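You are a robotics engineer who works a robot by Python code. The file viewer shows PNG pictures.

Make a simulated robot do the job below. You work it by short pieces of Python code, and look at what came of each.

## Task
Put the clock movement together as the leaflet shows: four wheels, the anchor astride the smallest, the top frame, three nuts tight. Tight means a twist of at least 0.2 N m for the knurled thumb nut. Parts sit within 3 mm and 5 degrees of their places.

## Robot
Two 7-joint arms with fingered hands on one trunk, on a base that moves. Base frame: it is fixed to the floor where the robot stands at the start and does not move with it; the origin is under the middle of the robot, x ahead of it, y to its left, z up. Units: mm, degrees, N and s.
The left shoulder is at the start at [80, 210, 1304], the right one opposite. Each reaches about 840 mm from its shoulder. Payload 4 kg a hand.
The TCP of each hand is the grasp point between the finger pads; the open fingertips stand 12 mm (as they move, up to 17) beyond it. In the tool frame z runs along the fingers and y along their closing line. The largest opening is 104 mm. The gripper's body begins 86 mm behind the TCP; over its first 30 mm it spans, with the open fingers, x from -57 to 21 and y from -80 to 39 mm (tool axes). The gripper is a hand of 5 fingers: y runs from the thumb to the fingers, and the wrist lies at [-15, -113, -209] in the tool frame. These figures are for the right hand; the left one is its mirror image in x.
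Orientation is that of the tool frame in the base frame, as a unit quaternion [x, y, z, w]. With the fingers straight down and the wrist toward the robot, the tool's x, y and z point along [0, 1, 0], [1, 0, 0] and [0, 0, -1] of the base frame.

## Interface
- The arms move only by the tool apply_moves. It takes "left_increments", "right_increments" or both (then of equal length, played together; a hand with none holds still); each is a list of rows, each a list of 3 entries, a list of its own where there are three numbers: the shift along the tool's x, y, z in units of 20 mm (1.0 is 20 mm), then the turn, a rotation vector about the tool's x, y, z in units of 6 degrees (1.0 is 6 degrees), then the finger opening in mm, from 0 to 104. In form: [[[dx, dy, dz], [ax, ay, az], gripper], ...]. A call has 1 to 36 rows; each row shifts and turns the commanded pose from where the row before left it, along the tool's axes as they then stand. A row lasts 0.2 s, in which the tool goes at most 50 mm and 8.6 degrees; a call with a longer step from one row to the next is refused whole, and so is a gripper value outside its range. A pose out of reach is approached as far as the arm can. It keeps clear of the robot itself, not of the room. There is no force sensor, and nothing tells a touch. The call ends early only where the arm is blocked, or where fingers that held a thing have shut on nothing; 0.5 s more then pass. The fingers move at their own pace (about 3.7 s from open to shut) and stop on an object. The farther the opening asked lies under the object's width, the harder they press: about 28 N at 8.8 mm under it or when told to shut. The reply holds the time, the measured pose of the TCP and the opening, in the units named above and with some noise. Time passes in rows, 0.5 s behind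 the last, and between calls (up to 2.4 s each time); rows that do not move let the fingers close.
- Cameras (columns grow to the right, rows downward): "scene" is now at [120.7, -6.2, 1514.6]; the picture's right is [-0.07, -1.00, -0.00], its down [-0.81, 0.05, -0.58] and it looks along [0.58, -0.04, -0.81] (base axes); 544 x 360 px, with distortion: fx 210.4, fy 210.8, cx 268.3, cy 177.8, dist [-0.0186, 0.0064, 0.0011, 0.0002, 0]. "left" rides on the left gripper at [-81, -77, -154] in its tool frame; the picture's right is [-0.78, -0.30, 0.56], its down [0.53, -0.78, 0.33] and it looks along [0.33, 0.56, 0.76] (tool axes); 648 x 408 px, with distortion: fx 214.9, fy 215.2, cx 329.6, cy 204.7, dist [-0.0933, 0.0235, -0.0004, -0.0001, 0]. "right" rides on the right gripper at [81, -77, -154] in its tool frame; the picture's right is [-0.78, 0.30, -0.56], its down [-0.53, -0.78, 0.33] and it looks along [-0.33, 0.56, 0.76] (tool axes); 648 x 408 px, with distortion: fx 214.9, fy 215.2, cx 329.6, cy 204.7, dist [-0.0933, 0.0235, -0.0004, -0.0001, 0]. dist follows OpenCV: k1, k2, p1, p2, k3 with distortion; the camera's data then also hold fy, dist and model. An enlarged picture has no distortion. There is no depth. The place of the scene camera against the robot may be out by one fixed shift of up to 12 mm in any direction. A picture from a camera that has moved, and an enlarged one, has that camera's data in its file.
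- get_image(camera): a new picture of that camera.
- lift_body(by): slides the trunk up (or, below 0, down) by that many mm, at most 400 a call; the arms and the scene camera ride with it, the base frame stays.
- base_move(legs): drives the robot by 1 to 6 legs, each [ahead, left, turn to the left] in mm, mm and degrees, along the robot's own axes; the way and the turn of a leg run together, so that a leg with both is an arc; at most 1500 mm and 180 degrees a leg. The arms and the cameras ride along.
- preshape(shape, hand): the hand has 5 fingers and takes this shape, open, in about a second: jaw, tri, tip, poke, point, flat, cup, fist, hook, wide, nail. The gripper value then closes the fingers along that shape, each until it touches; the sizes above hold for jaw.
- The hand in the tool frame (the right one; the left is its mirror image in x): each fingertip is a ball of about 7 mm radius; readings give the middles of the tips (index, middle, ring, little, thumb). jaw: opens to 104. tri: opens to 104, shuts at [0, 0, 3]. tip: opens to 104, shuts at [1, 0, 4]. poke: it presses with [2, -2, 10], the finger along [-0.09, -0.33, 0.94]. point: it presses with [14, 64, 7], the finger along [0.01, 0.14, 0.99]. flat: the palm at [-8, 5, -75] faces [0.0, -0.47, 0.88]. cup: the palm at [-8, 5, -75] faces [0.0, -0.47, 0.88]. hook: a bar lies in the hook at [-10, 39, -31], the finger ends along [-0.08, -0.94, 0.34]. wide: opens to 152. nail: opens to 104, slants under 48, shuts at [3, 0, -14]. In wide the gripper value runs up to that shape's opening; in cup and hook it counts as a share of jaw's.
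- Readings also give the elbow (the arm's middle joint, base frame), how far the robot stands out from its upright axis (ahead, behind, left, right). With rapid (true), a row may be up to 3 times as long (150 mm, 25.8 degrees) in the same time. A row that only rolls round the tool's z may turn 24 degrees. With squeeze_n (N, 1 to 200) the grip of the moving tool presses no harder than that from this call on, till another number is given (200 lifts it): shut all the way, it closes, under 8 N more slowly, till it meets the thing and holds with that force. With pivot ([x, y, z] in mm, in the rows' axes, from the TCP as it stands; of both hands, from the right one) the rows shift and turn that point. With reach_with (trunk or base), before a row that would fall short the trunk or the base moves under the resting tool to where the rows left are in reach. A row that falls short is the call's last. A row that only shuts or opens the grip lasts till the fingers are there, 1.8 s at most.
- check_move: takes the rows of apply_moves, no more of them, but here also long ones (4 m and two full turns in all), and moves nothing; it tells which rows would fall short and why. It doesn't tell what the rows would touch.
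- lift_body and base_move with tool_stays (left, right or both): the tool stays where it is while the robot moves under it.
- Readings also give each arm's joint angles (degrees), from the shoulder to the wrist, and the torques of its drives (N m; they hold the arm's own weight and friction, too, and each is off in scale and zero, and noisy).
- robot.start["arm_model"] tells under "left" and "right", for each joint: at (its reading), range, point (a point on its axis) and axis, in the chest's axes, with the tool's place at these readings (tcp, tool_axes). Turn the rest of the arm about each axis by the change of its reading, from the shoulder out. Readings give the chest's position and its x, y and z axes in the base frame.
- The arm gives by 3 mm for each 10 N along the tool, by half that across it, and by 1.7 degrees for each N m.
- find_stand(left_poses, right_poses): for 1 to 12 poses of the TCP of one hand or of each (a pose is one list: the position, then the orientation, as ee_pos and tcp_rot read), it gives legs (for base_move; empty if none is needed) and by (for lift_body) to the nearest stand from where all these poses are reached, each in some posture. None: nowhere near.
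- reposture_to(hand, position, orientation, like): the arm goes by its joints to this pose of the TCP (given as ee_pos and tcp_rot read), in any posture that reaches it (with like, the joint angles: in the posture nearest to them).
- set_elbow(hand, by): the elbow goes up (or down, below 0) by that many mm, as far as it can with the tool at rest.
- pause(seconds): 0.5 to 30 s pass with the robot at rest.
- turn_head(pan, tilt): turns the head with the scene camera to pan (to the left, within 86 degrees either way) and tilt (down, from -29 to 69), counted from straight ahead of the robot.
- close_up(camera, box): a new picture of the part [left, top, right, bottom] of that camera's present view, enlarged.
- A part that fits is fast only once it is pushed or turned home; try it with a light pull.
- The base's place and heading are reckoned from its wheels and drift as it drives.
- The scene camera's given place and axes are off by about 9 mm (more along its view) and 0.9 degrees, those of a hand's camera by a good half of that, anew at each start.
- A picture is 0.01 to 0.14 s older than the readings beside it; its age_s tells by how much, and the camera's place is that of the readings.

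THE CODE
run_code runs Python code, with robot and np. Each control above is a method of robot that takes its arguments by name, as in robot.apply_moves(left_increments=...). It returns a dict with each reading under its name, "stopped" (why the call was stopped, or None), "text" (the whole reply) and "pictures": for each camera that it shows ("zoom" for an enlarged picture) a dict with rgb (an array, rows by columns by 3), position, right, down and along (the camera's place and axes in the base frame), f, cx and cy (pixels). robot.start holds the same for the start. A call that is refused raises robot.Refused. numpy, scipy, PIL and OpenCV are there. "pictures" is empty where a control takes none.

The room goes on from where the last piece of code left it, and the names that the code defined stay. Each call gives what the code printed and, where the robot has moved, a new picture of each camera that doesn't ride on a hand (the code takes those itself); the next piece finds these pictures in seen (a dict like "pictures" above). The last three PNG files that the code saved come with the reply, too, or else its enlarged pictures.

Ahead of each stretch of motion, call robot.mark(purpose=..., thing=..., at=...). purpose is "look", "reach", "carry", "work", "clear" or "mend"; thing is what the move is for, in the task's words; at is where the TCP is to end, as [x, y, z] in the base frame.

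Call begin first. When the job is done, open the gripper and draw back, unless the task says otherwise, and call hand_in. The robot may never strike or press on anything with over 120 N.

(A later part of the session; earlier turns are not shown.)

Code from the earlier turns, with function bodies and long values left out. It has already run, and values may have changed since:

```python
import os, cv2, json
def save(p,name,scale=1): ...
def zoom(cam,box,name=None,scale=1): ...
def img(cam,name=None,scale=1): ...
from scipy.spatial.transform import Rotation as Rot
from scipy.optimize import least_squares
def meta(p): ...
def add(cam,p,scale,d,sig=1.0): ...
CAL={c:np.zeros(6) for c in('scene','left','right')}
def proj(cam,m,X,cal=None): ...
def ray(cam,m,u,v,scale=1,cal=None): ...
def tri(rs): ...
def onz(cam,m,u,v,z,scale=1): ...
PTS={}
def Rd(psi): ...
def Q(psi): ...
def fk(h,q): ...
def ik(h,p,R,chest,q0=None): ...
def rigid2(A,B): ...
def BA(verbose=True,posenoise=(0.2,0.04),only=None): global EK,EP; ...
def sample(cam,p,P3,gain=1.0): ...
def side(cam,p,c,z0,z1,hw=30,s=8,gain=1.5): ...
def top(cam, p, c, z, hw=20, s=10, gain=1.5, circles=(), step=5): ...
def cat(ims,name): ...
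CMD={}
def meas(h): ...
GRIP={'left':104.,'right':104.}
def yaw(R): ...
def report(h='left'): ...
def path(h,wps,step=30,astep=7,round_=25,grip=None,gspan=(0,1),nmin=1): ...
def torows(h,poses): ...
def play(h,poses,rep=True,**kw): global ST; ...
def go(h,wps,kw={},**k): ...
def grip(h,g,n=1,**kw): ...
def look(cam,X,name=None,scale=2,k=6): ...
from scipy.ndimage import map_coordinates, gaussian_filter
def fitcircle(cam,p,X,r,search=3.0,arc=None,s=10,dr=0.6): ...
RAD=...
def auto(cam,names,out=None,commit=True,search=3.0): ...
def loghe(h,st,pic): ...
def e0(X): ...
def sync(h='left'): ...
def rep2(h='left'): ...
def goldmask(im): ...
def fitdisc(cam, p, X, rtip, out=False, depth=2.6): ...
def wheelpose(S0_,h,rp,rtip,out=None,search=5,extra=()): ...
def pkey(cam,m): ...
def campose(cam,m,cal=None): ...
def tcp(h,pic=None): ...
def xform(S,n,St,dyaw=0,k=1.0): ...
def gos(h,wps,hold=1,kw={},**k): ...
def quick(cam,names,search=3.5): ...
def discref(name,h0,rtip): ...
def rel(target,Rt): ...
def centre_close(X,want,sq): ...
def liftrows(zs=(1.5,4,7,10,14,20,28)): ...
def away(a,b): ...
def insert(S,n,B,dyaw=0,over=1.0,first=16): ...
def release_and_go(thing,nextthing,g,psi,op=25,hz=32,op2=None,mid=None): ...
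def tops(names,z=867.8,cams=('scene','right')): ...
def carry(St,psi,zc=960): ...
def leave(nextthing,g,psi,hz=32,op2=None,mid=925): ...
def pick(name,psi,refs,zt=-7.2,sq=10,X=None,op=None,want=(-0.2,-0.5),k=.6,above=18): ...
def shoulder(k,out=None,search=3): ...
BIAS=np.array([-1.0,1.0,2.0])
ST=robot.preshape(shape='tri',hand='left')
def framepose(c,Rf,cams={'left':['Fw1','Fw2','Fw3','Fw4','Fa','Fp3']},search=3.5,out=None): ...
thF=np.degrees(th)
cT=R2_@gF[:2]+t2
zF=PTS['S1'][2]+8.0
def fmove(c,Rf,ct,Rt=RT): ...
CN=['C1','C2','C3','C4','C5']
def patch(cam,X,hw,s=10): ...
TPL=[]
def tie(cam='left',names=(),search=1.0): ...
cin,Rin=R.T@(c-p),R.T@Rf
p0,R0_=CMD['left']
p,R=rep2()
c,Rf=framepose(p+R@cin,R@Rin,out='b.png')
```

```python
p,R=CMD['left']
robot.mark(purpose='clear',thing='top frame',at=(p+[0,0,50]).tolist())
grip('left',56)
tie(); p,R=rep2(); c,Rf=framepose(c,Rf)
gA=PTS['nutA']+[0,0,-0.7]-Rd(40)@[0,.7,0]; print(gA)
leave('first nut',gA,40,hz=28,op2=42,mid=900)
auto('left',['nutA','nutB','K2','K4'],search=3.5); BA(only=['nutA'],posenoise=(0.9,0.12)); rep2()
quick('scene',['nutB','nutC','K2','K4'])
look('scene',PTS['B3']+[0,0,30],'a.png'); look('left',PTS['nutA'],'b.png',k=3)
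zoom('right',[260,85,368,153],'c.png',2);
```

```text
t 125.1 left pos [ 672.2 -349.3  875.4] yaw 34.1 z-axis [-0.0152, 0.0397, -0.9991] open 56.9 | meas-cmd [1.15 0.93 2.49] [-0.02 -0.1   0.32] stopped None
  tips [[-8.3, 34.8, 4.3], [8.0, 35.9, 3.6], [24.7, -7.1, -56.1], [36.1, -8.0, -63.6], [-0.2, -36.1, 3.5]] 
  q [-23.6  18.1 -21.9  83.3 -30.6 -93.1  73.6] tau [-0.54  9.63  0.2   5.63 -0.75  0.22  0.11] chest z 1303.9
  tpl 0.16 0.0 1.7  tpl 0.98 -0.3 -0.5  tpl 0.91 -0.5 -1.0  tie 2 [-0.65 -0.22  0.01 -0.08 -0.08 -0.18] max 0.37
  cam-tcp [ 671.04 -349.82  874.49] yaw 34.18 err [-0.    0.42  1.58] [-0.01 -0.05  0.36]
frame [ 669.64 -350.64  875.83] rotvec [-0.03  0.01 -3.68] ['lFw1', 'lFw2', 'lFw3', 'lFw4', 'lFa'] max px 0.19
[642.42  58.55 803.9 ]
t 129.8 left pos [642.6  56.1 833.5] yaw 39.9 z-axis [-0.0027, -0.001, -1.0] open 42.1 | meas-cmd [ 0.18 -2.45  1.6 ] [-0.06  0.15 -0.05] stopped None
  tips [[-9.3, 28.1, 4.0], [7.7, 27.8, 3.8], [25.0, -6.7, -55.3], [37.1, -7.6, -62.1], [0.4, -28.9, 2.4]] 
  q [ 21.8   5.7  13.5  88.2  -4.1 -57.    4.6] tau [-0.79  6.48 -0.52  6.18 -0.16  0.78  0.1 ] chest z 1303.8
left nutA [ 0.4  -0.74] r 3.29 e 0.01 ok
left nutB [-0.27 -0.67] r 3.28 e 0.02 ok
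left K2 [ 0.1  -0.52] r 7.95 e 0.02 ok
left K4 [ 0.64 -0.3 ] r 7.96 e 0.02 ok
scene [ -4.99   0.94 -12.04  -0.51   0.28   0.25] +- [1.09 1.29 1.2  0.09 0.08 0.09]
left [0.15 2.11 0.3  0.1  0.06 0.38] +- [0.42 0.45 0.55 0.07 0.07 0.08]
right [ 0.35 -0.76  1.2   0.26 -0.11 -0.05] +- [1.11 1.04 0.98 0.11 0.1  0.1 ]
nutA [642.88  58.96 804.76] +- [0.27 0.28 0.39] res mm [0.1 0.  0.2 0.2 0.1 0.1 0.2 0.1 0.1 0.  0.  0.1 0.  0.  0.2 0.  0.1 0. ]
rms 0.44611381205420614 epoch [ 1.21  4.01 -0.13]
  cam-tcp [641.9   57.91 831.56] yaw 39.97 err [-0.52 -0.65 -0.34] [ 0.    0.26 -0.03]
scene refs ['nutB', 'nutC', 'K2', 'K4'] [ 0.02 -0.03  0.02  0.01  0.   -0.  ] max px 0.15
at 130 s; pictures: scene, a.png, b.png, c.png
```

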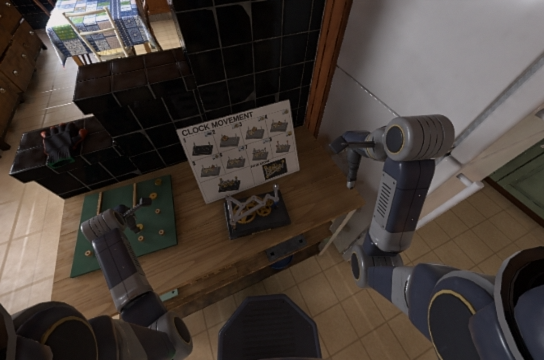

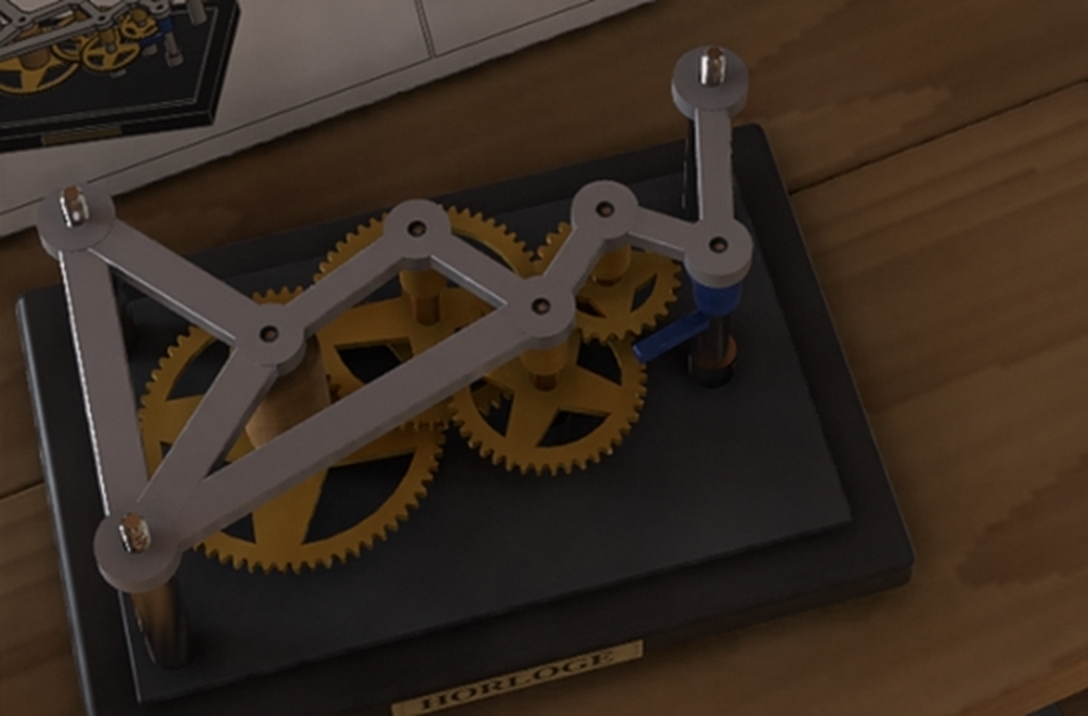

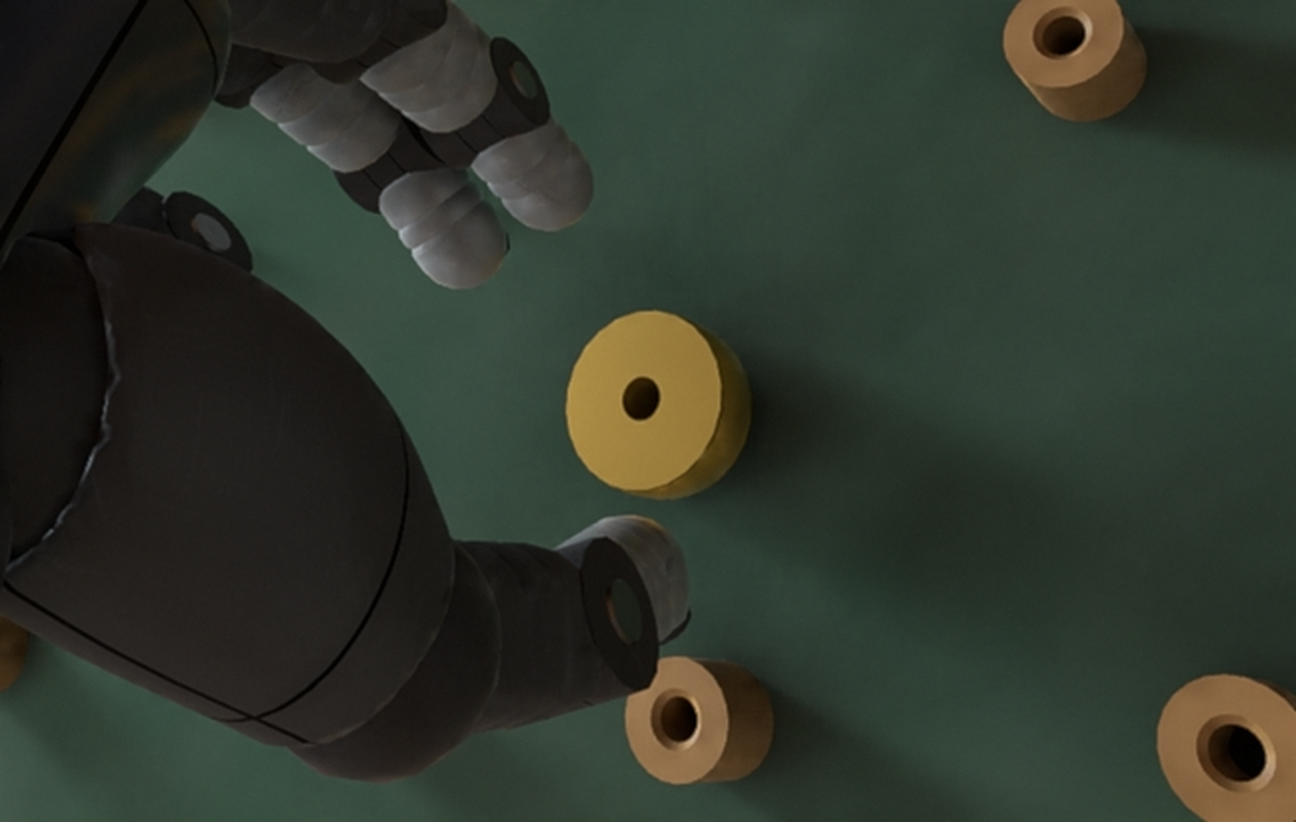

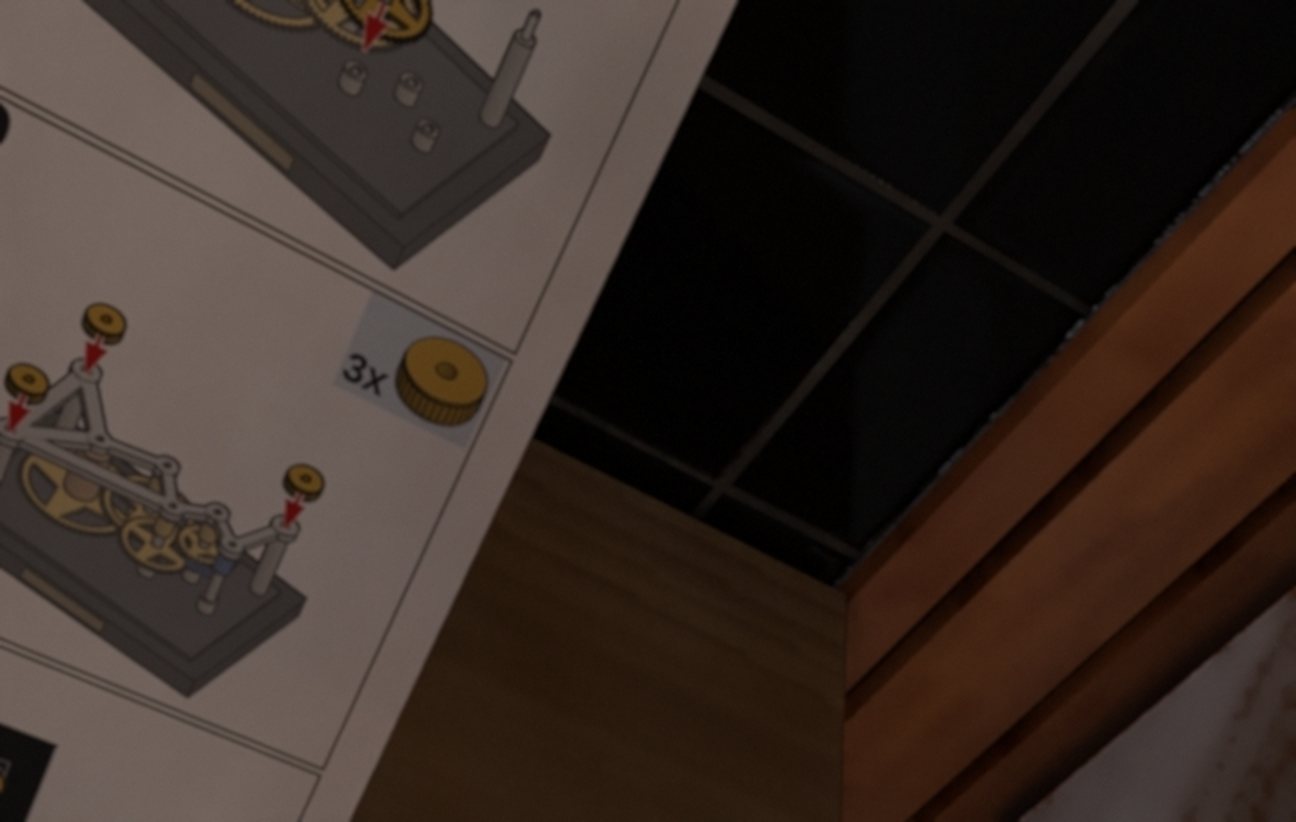

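```python
for i in range(1,6): PTS['G%d'%i]=PTS['B%d'%i]+[0,0,59.7]; RAD['G%d'%i]=2.5
GN=['G%d'%i for i in range(1,6)]
for k in('P1','P2','P3'): PTS[k+'t']=np.array([*PTS[k][:2],PTS['B1'][2]+71.7]); print(k,PTS[k+'t'])
for k in('P1t','P2t','P3t'):
    g=PTS[k]+[0,0,5]
    for hi in (100,70,45):
        seq=[(CMD['left'][0]+[0,0,110],Rd(40),40),(g+[0,0,50],Rd(hi),40),(g,Rd(hi),40)]+[(g,Rd(a),40) for a in range(hi-20,-200,-20)]
        t=robot.check_move(left_increments=torows('left',seq))['text']; print(k,hi,t[:260].replace('\n',' | '))
```

```text
P1 [ 615.43 -289.7   888.53]
P2 [ 709.26 -269.92  888.53]
P3 [ 743.52 -442.37  888.53]
P1t 100 every row is in reach | left fingertips at the last pose, as now bent (base frame): [[589.0, -281.0, 892.0], [589.0, -298.0, 892.0], [624.0, -314.0, 951.0], [625.0, -326.0, 958.0], [646.0, -290.0, 893.0]]
P1t 70 every row is in reach | left fingertips at the last pose, as now bent (base frame): [[591.0, -276.0, 891.0], [588.0, -293.0, 892.0], [620.0, -315.0, 951.0], [619.0, -327.0, 958.0], [646.0, -295.0, 893.0]]
P1t 45 every row is in reach | left fingertips at the last pose, as now bent (base frame): [[592.0, -274.0, 891.0], [588.0, -290.0, 892.0], [617.0, -315.0, 951.0], [615.0, -327.0, 958.0], [645.0, -297.0, 893.0]]
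P2t 100 every row is in reach | left fingertips at the last pose, as now bent (base frame): [[683.0, -261.0, 891.0], [683.0, -278.0, 891.0], [718.0, -294.0, 950.0], [719.0, -306.0, 958.0], [740.0, -270.0, 892.0]]
P2t 70 every row is in reach | left fingertips at the last pose, as now bent (base frame): [[685.0, -256.0, 891.0], [682.0, -273.0, 891.0], [714.0, -295.0, 951.0], [712.0, -307.0, 958.0], [739.0, -275.0, 892.0]]
P2t 45 every row is in reach | left fingertips at the last pose, as now bent (base frame): [[686.0, -254.0, 891.0], [682.0, -270.0, 891.0], [711.0, -295.0, 951.0], [709.0, -307.0, 958.0], [739.0, -277.0, 892.0]]
P3t 100 left hand would fall short: row 2, 3, 4, 15, 16, 17 (row 2: joint 4 at its end (1 is at the shoulder); short by 10.0 mm and 1.0 degrees; no clear posture reaches the last pose from here; it does with the base 100.0 mm ahead and 0.0 to the left and the trunk mo
P3t 70 left hand would fall short: row 14, 15, 16 (row 14: joint 4 at its end (1 is at the shoulder); short by 1.0 mm and 19.0 degrees; no clear posture reaches the last pose from here; it does with the base 100.0 mm ahead and 0.0 to the left and the trunk moved by -
P3t 45 left hand would fall short: row 12, 13, 14, 15 (row 12: joint 4 at its end (1 is at the shoulder); short by 2.0 mm and 3.0 degrees; no clear posture reaches the last pose from here; it does with the base 100.0 mm ahead and 0.0 to the left and the trunk moved b
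at 130 s; pictures: scene
```

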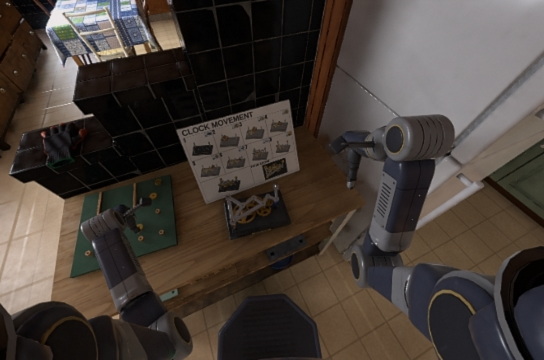

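```python
def pick(name,psi,refs,zt=-7.2,sq=10,X=None,op=None,want=(-0.2,-0.5),k=.6,above=18):
    X=PTS[name] if X is None else X
    g=X+[0,0,zt]-Rd(psi)@[*want,0]; err=(tcp('left')[0]-CMD['left'][0])*k
    gos('left',[(g+[0,0,above]-err,Rd(psi)),(g-err,Rd(psi))],step=8,astep=8,round_=5,hold=1,grip=op,kw=dict(rep=False))
    quick('left',refs); p,R=rep2(); a=R.T@(X-p); print('axis in tool',a)
    assert np.linalg.norm(a-[*want,zt])<4
    centre_close(X,[*want,zt],sq)
def nutpose(X0,out=None,cam='left',search=3):
    pic=look(cam,X0); X,r1,e1=fitcircle(cam,pic,X0,3.28,search,dr=.4); X2,r2,e2=fitcircle(cam,pic,X,13.7,.6,dr=.5)
    print('nut hole',X,round(r1,2),round(e1,2),'rim',X2,round(r2,3),round(e2,2))
    if out: cat([top(cam,pic,X,X[2],24,14,circles=[r1,r2]),side(cam,pic,X,int(X[2])-45,int(X[2])+22,24,10)],out)
    return X,r2
X,rN=nutpose(PTS['nutA'],'b.png')
pick('nutA',58,['nutA','nutB','K2','K4'],zt=-0.7,sq=8,op=38,want=(0,.7))
quick('left',['nutB','K2','K4']); p,R=rep2()
X,_=nutpose(PTS['nutA'],'a.png'); inh=R.T@(X-p); print(inh)
```

```text
nut hole [642.87  58.97 804.76] 3.31 0.02 rim [642.86  58.96 804.76] 13.476 0.04
left refs ['nutA', 'nutB', 'K2', 'K4'] [ 0.19 -0.11  0.87 -0.05 -0.02  0.01] max px 1.01
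  cam-tcp [643.37  57.66 803.46] yaw 58.07 err [ 0.55 -1.1  -0.8 ] [-0.22  0.    0.07]
axis in tool [ 1.1   0.84 -1.3 ]
t 133.4 left pos [642.7  59.  804.1] yaw 58.2 z-axis [0.0003, -0.0063, -1.0] open 20.1 | meas-cmd [ 0.75 -0.46 -0.75] [-0.36 -0.02  0.2 ] stopped None
  tips [[-8.9, 16.4, 3.6], [9.0, 17.3, 3.9], [24.7, -6.7, -59.3], [34.7, -7.9, -65.1], [0.4, -17.6, 2.8]] 
  q [ 17.1   6.4  12.   82.1 -21.1 -56.5  34.6] tau [-0.44  7.07 -0.34  6.3  -0.44  0.81  0.09] chest z 1303.8
left refs ['nutB', 'K2', 'K4'] [-0.1   0.98 -0.09  0.02 -0.   -0.01] max px 0.39
  cam-tcp [641.94  58.21 803.36] yaw 58.04 err [-0.01 -1.25 -1.5 ] [-0.19  0.03  0.04]
nut hole [642.82  59.38 804.76] 3.29 0.02 rim [642.82  59.01 804.76] 13.592 0.05
[-0.12  1.45 -1.4 ]
at 133 s; pictures: scene, b.png, a.png
```

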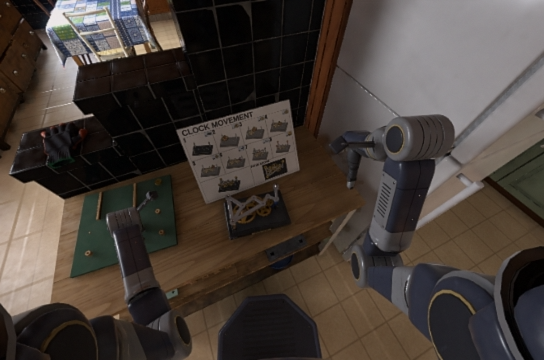

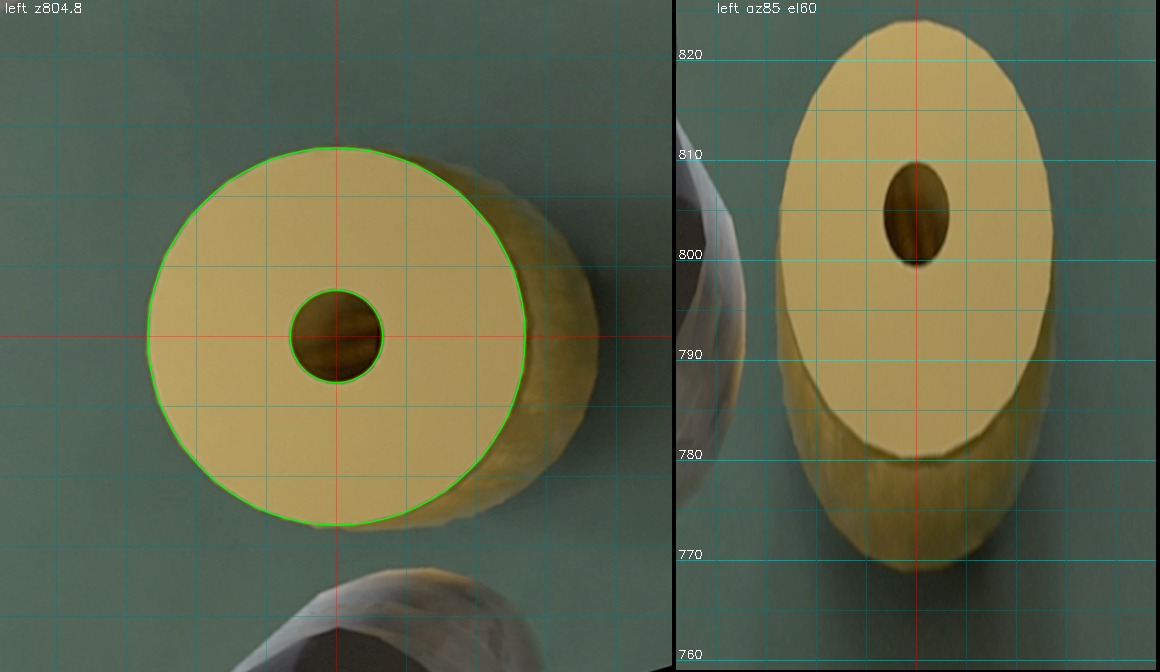

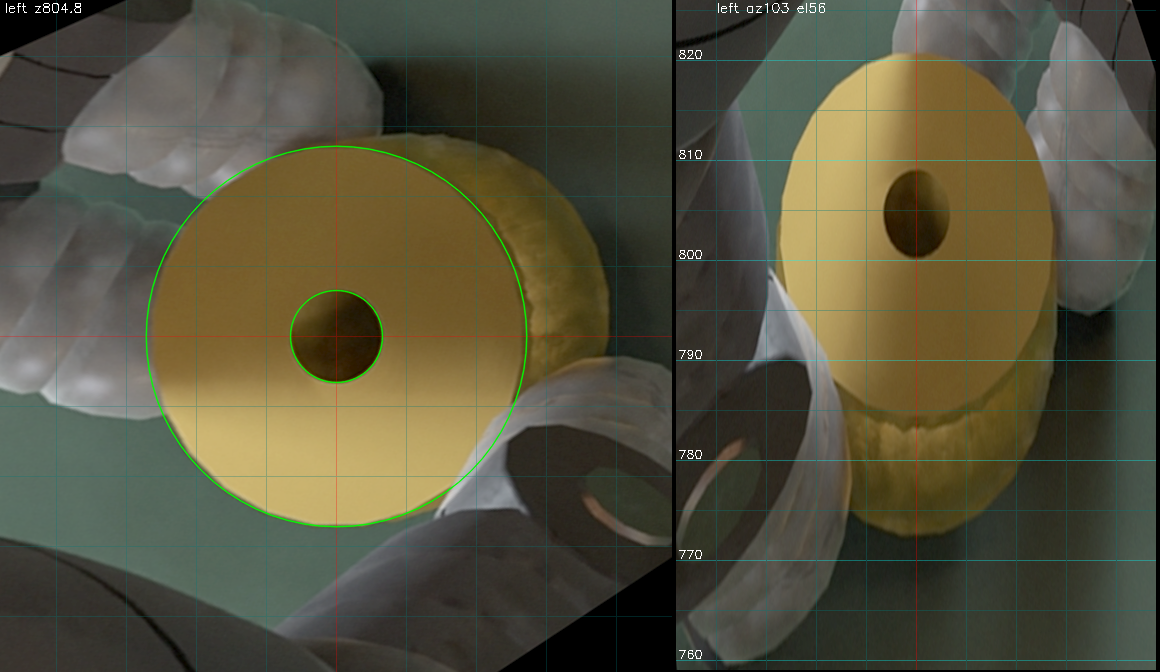

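```python
def carryN(St,psi,zc=935,via=None):
    rows=liftrows((2,6,12)); c0=CMD['left']; CMD['left']=rows[-1][:2]
    p,R=CMD['left']; R2=Rd(psi); e=St-R2@inh-BIAS; d=(e-p)*[1,1,0]; d/=np.linalg.norm(d)
    ps=path('left',[(p*[1,1,0]+15*d+[0,0,870],R)]+([(np.array(via,float),R2)] if via else [])+[(e*[1,1,0]-70*d+[0,0,zc],R2),([e[0],e[1],zc],R2),(e,R2)],step=32,round_=35); CMD['left']=c0
    return play('left',rows+ps+[ps[-1]]*min(2,max(0,36-len(rows+ps))))
BIAS=np.array([0,0.3,2.0])
robot.mark(purpose='carry',thing='first nut',at=[*PTS['P1t'][:2],897])
carryN(PTS['P1t']+[0,0,22],75)
quick('left',GN); p,R=rep2(); print('expected',p+R@inh,PTS['P1t'])
X,_=nutpose(p+R@inh,'a.png'); look('left',X,'b.png',k=2.2);
```

```text
t 138.5 left pos [ 615.7 -291.8  909.5] yaw 74.9 z-axis [-0.0008, -0.006, -1.0] open 20.0 | meas-cmd [ 0.76 -0.43  2.37] [-0.34  0.04 -0.06] stopped None
  tips [[-8.9, 16.4, 3.6], [9.0, 17.3, 3.9], [25.1, -4.1, -65.8], [36.9, -5.3, -71.2], [1.5, -18.3, 2.7]] 
  q [ -63.3   19.7   31.4   89.9  -49.1 -111.7   91.5] tau [ 0.16  7.9  -1.01  5.03 -0.85 -0.04  0.04] chest z 1304.1
left refs ['G1', 'G2', 'G3', 'G4', 'G5'] [ 0.83  0.25 -0.34  0.02  0.01  0.01] max px 0.41
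  cam-tcp [ 615.67 -292.32  907.95] yaw 74.85 err [ 0.73 -0.95  0.82] [-0.38 -0.03 -0.15]
expected [ 616.17 -290.95  909.34] [ 615.43 -289.7   888.53]
nut hole [ 615.84 -291.2   909.34] 3.31 0.02 rim [ 616.05 -291.5   909.34] 13.587 0.07
at 138 s; pictures: scene, a.png, b.png
```

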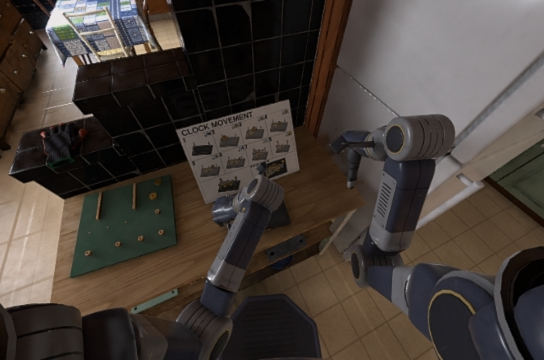

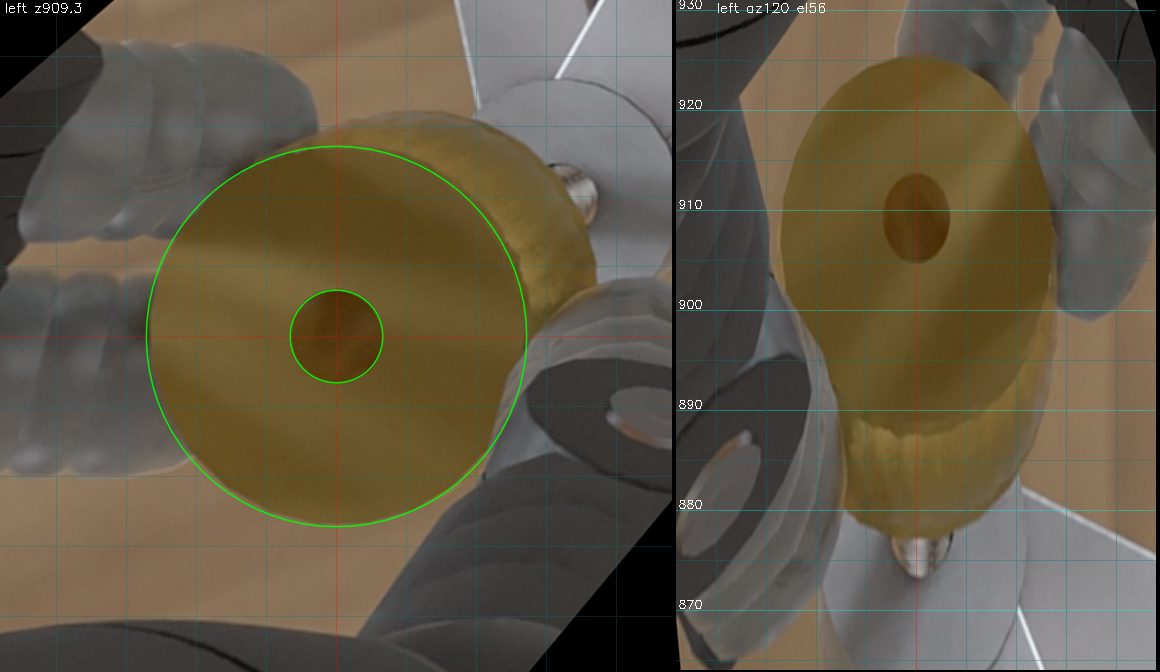

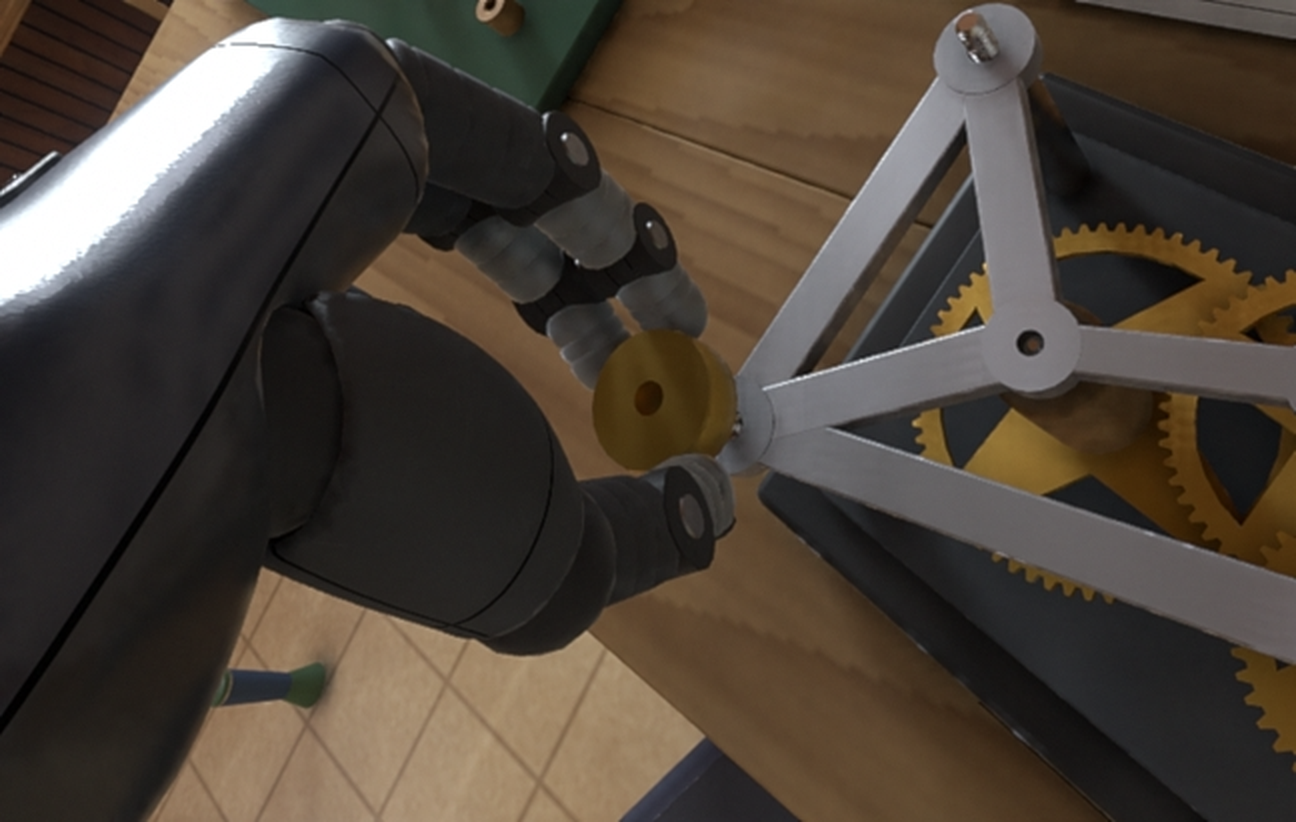

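```python
def nutmove(X,St): return CMD['left'][0]+np.array(St)-X, CMD['left'][1]
P=PTS['P1t']
gos('left',[nutmove(X,P+[0,0,17]),nutmove(X,P+[0,0,11])],step=2.5,round_=1,hold=1)
quick('left',GN); p,R=rep2(); print('expected',p+R@inh-P)
X,_=nutpose(p+R@inh,'a.png'); print(X-P)
```

```text
t 140.1 left pos [ 616.3 -289.   899.9] yaw 74.9 z-axis [-0.0008, -0.006, -1.0] open 19.7 | meas-cmd [1.77 0.87 2.58] [-0.34  0.04 -0.06] stopped None
  tips [[-7.5, 17.6, 4.1], [8.3, 16.7, 4.1], [25.1, -4.1, -65.8], [36.9, -5.3, -71.2], [-0.9, -17.7, 2.8]] 
  q [ -63.5   18.5   31.6   89.2  -48.  -110.5   92.8] tau [-0.59  7.18 -0.94  5.22 -0.81 -0.15  0.04] chest z 1304.1
left refs ['G1', 'G2', 'G3', 'G4', 'G5'] [-1.27 -0.08 -0.65 -0.03  0.05  0.04] max px 0.8
  cam-tcp [ 614.69 -290.04  898.04] yaw 74.83 err [ 0.16 -0.17  0.73] [-0.41  0.01 -0.17]
expected [-0.25  1.04 10.91]
nut hole [ 614.58 -289.27  899.44] 3.27 0.05 rim [ 614.99 -289.62  899.44] 13.508 0.08
[-0.86  0.43 10.91]
at 140 s; pictures: scene, a.png
```

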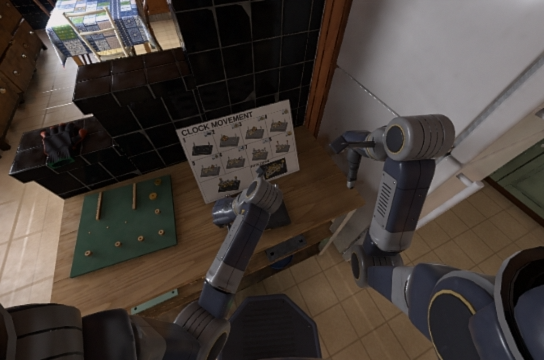

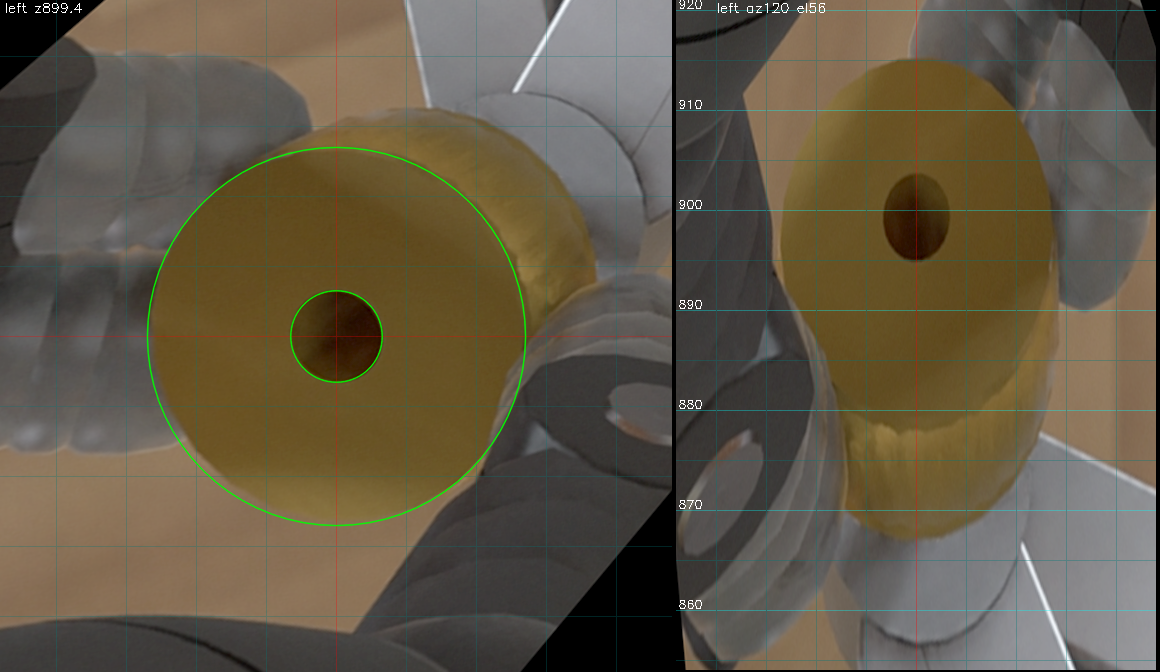

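```python
gos('left',[nutmove(X,P+[-.3,0.15,7])],step=2,hold=0)
quick('left',GN); p,R=rep2(); print('expected',p+R@inh-P)
X,_=nutpose(p+R@inh,'a.png'); print(X-P)
```

```text
t 140.8 left pos [ 616.  -290.6  894.8] yaw 74.9 z-axis [0.0012, -0.0062, -1.0] open 18.6 | meas-cmd [ 0.91 -0.45  1.39] [-0.36 -0.07 -0.06] stopped None
  tips [[-8.5, 15.5, 3.7], [8.3, 16.7, 4.1], [25.1, -4.1, -65.8], [36.9, -5.3, -71.2], [-0.9, -17.7, 2.8]] 
  q [ -63.6   18.5   31.6   88.5  -47.8 -110.1   93.4] tau [-0.72  7.46 -1.3   4.52 -0.66 -0.03  0.09] chest z 1304.2
left refs ['G1', 'G2', 'G3', 'G4', 'G5'] [-0.84 -0.78  0.36  0.    0.03  0.02] max px 0.58
  cam-tcp [ 614.71 -290.97  894.98] yaw 74.88 err [-0.38 -0.82  1.57] [-0.31  0.04 -0.12]
expected [-0.22  0.11  7.85]
nut hole [ 615.18 -290.32  896.38] 3.29 0.02 rim [ 615.36 -290.66  896.38] 13.559 0.06
[-0.25 -0.62  7.85]
at 141 s; pictures: scene, a.png
```

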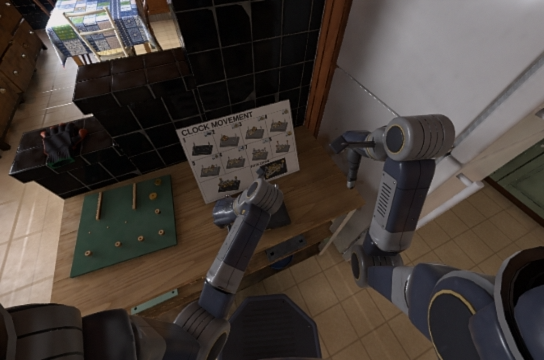

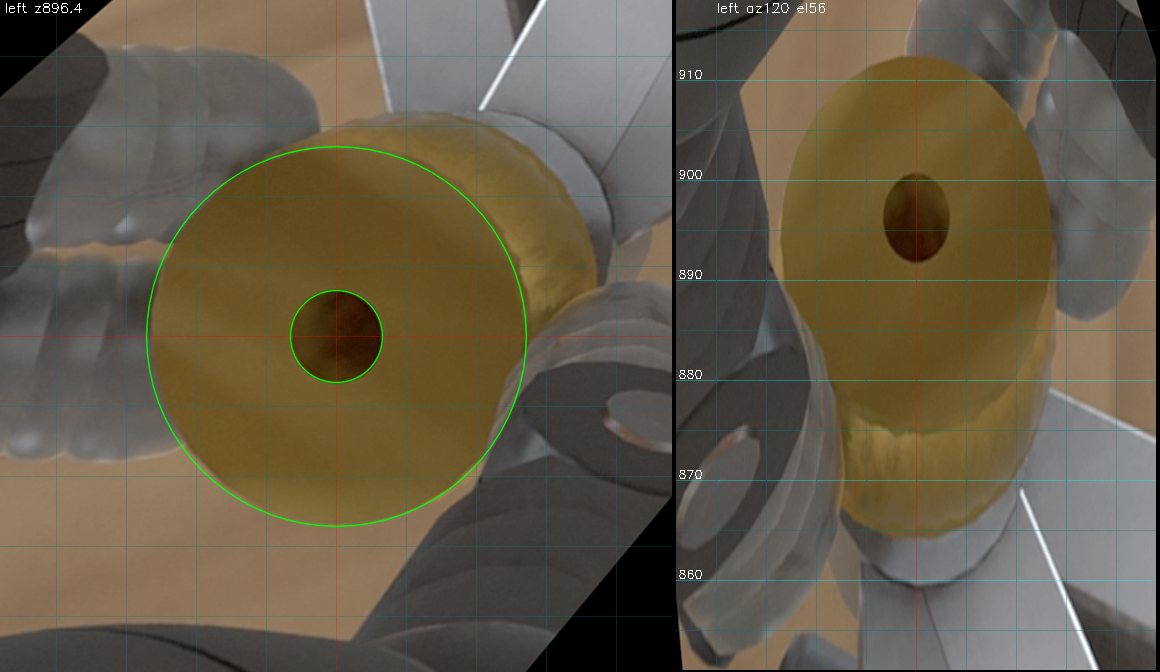

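```python
gos('left',[(CMD['left'][0]+[0,0.3,-2],CMD['left'][1])],step=2,hold=0)
quick('left',GN); p,R=rep2(); print('expected',p+R@inh-P)
X,_=nutpose(p+R@inh); print(X-P)
def nutz(P,z0,cam='left'):
    """height of the nut's top, from its bore seen on the stud's axis"""
    X0=np.array([P[0],P[1],z0])
    for it in range(2):
        pic=look(cam,X0); X,r1,e1=fitcircle(cam,pic,X0,3.28,3 if it==0 else 1,dr=.4); o,_=campose(cam,pic); d=X-o
        t=((P-o)[:2]@d[:2])/(d[:2]@d[:2]); Y=o+t*d; X0=np.array([P[0],P[1],Y[2]])
    print(cam,'nut top z %.2f (above stud top %.2f)'%(Y[2],Y[2]-P[2]),'lateral',(Y-P)[:2],'r %.2f e %.2f'%(r1,e1)); return Y[2]
nutz(P,X[2])
```

```text
t 141.5 left pos [ 616.3 -290.3  893.5] yaw 74.8 z-axis [0.0012, -0.0062, -1.0] open 18.6 | meas-cmd [ 1.21 -0.45  2.09] [-0.36 -0.07 -0.17] stopped None
  tips [[-9.6, 16.6, 3.8], [8.3, 16.7, 4.1], [25.1, -4.1, -65.8], [36.9, -5.3, -71.2], [-0.9, -17.7, 2.8]] 
  q [ -63.6   18.3   31.7   88.2  -47.6 -109.7   93.8] tau [-0.13  7.17 -1.34  4.93 -0.75 -0.19  0.02] chest z 1304.2
left refs ['G1', 'G2', 'G3', 'G4', 'G5'] [ 0.07  1.03  0.01 -0.03  0.09  0.1 ] max px 0.7
  cam-tcp [ 615.15 -290.71  892.08] yaw 74.87 err [ 0.07 -0.86  0.67] [-0.38 -0.01 -0.13]
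expected [0.22 0.37 4.94]
nut hole [ 615.68 -290.13  893.48] 3.32 0.01 rim [ 615.9  -290.39  893.48] 13.683 0.09
[ 0.25 -0.43  4.94]
left nut top z 892.79 (above stud top 4.26) lateral [-0. -0.] r 3.34 e 0.01
at 142 s; pictures: scene, 1334_zoom.png, 1336_zoom.png, 1338_zoom.png
```

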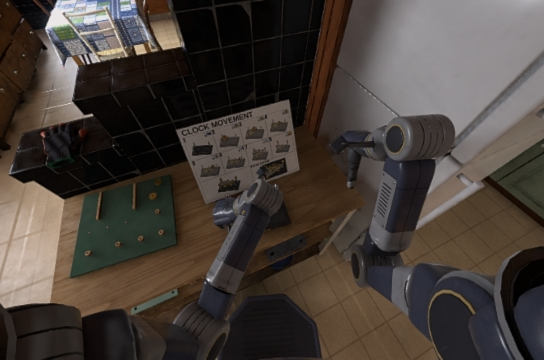

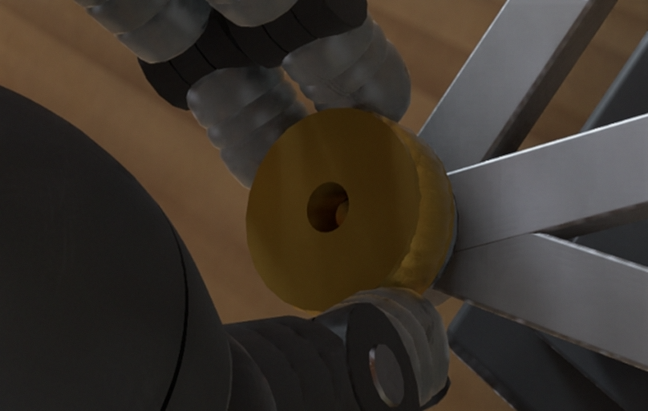

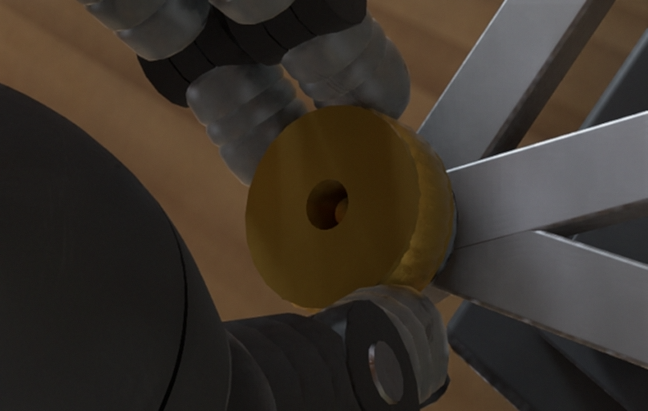

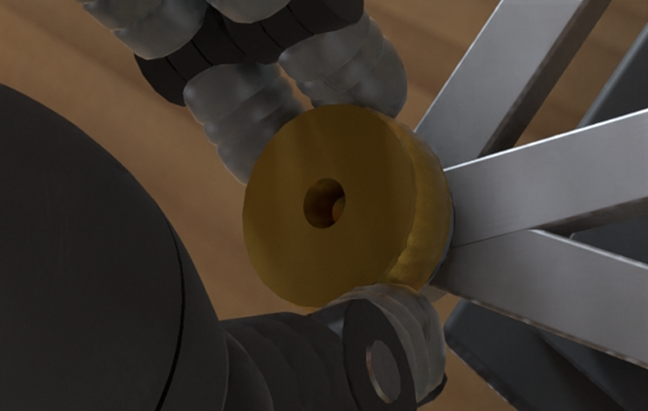

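```python
gos('left',[(CMD['left'][0]+[0,0.2,-3.5],CMD['left'][1])],step=2,hold=0)
quick('left',GN); p,R=rep2(); print('expected',p+R@inh-P)
X,_=nutpose(p+R@inh,'a.png'); print(X-P); nutz(P,X[2])
```

```text
t 142.2 left pos [ 617.  -289.9  891.3] yaw 74.9 z-axis [0.0032, -0.0065, -1.0] open 18.9 | meas-cmd [ 1.91 -0.25  3.39] [-0.37 -0.18 -0.06] stopped None
  tips [[-9.7, 16.4, 3.8], [7.6, 16.2, 3.8], [25.1, -4.1, -65.8], [36.9, -5.3, -71.2], [-0.9, -17.7, 2.8]] 
  q [ -63.5   18.2   31.7   88.   -47.5 -109.3   94. ] tau [-0.15  6.41 -0.63  3.12  0.05  0.01  0.  ] chest z 1302.6
left refs ['G1', 'G2', 'G3', 'G4', 'G5'] [-0.41  0.26  0.01 -0.02  0.03  0.06] max px 0.7
  cam-tcp [ 615.32 -290.48  890.97] yaw 74.82 err [ 0.23 -0.83  3.06] [-0.39 -0.22 -0.18]
expected [0.38 0.59 3.84]
nut hole [ 615.36 -289.51  892.37] 3.35 0.02 rim [ 615.63 -289.75  892.37] 13.789 0.1
[-0.08  0.19  3.84]
left nut top z 892.65 (above stud top 4.12) lateral [0.02 0.01] r 3.33 e 0.02
at 142 s; pictures: scene, a.png
```

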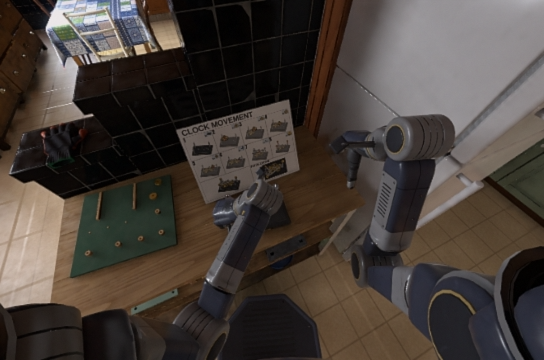

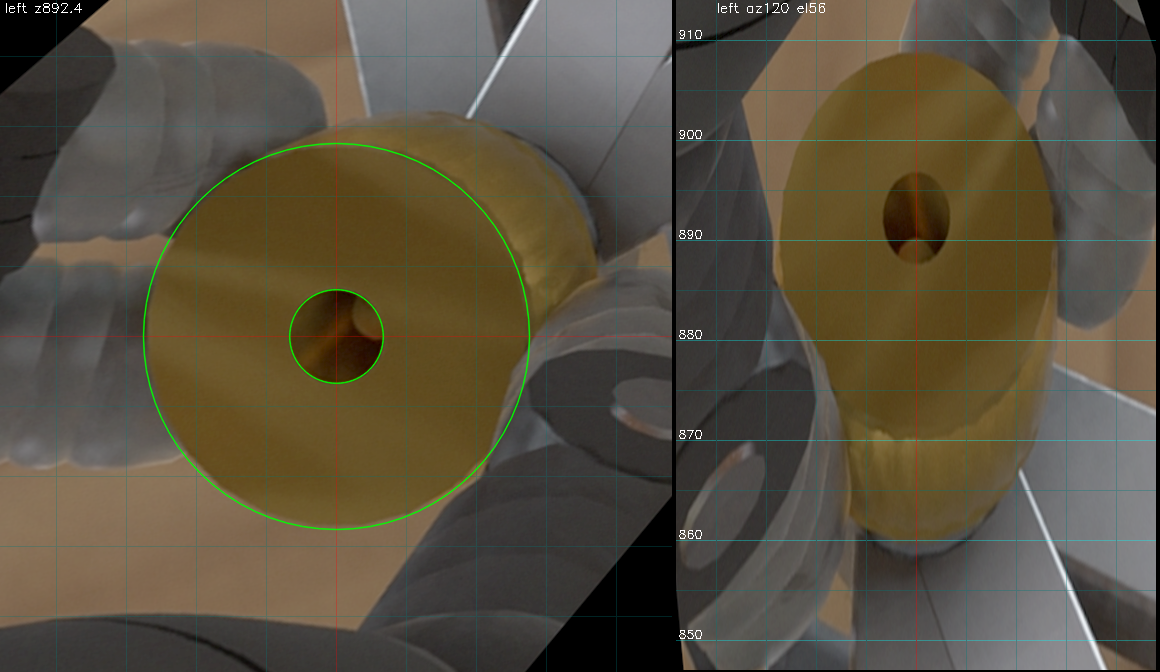

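```python
def roll(deg,piv=(0,0),amax=14,g=None,pre=None,post=0,**kw):
    """turn about the tool's z through piv; deg>0 is clockwise seen from above"""
    global ST
    n=1
    while True:
        w=np.minimum(1,np.minimum(np.arange(n)+1,n-np.arange(n))/2.5); w=w/w.sum()*deg
        if abs(w).max()<=amax: break
        n+=1
    g=GRIP['left'] if g is None else g; p,R=CMD['left']; rows=[]
    if pre is not None: rows.append([(R.T@np.array(pre,float)/20).tolist(),[0,0,0],float(g)]); p=p+pre
    rows+=[[[0,0,0],[0,0,float(a/6)],float(g)] for a in w]+[[[0,0,0],[0,0,0],float(g)]]*post
    pv=np.array([piv[0],piv[1],0.])
    if np.any(pv): kw['pivot']=pv.tolist()
    ST=robot.apply_moves(left_increments=rows,**kw); GRIP['left']=g
    R2=R@Rot.from_euler('z',deg,degrees=True).as_matrix(); CMD['left']=(p+R@pv-R2@pv,R2)
    if ST['stopped']: print('STOPPED',ST['text'])
    report()
robot.mark(purpose='work',thing='first nut',at=[*P[:2],890])
a=R.T@(np.array([*P[:2],892.65])-p); print(a)
roll(185,a[:2],amax=12,pre=[0,0,0.7],squeeze_n=12)
quick('left',GN); p,R=rep2(); z=nutz(P,892.3); print('axis in tool',R.T@(np.array([*P[:2],z])-p))
nutpose(np.array([*P[:2],z]),'a.png'); look('left',P,'b.png',k=2.2);
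```

```text
[ 0.09  0.78 -1.68]
t 146.3 left pos [ 617.6 -289.1  891.4] yaw -109.7 z-axis [0.0045, -0.0089, -0.9999] open 17.3 | meas-cmd [ 2.21 -0.98  2.79] [-0.51 -0.26  0.3 ] stopped None
  tips [[-9.7, 16.4, 3.8], [9.1, 15.8, 4.3], [25.1, -4.1, -65.8], [36.9, -5.3, -71.2], [0.8, -17.5, 2.9]] 
  q [ -23.4   22.4   29.5   82.4   26.  -115.4 -105. ] tau [ 0.48  7.99 -0.54  3.48  0.02 -0.6   0.06] chest z 1303.6
left no refs
  cam-tcp [ 616.27 -288.7   890.24] yaw -109.83 err [ 0.88 -0.59  1.62] [-0.5  -0.3   0.17]
left nut top z 893.08 (above stud top 4.55) lateral [0.5  0.24] r 3.31 e 0.01
axis in tool [-0.42  1.24 -2.84]
nut hole [ 615.93 -289.46  893.08] 3.3 0.01 rim [ 615.74 -289.19  893.08] 13.669 0.11
at 146 s; pictures: scene, a.png, b.png
```

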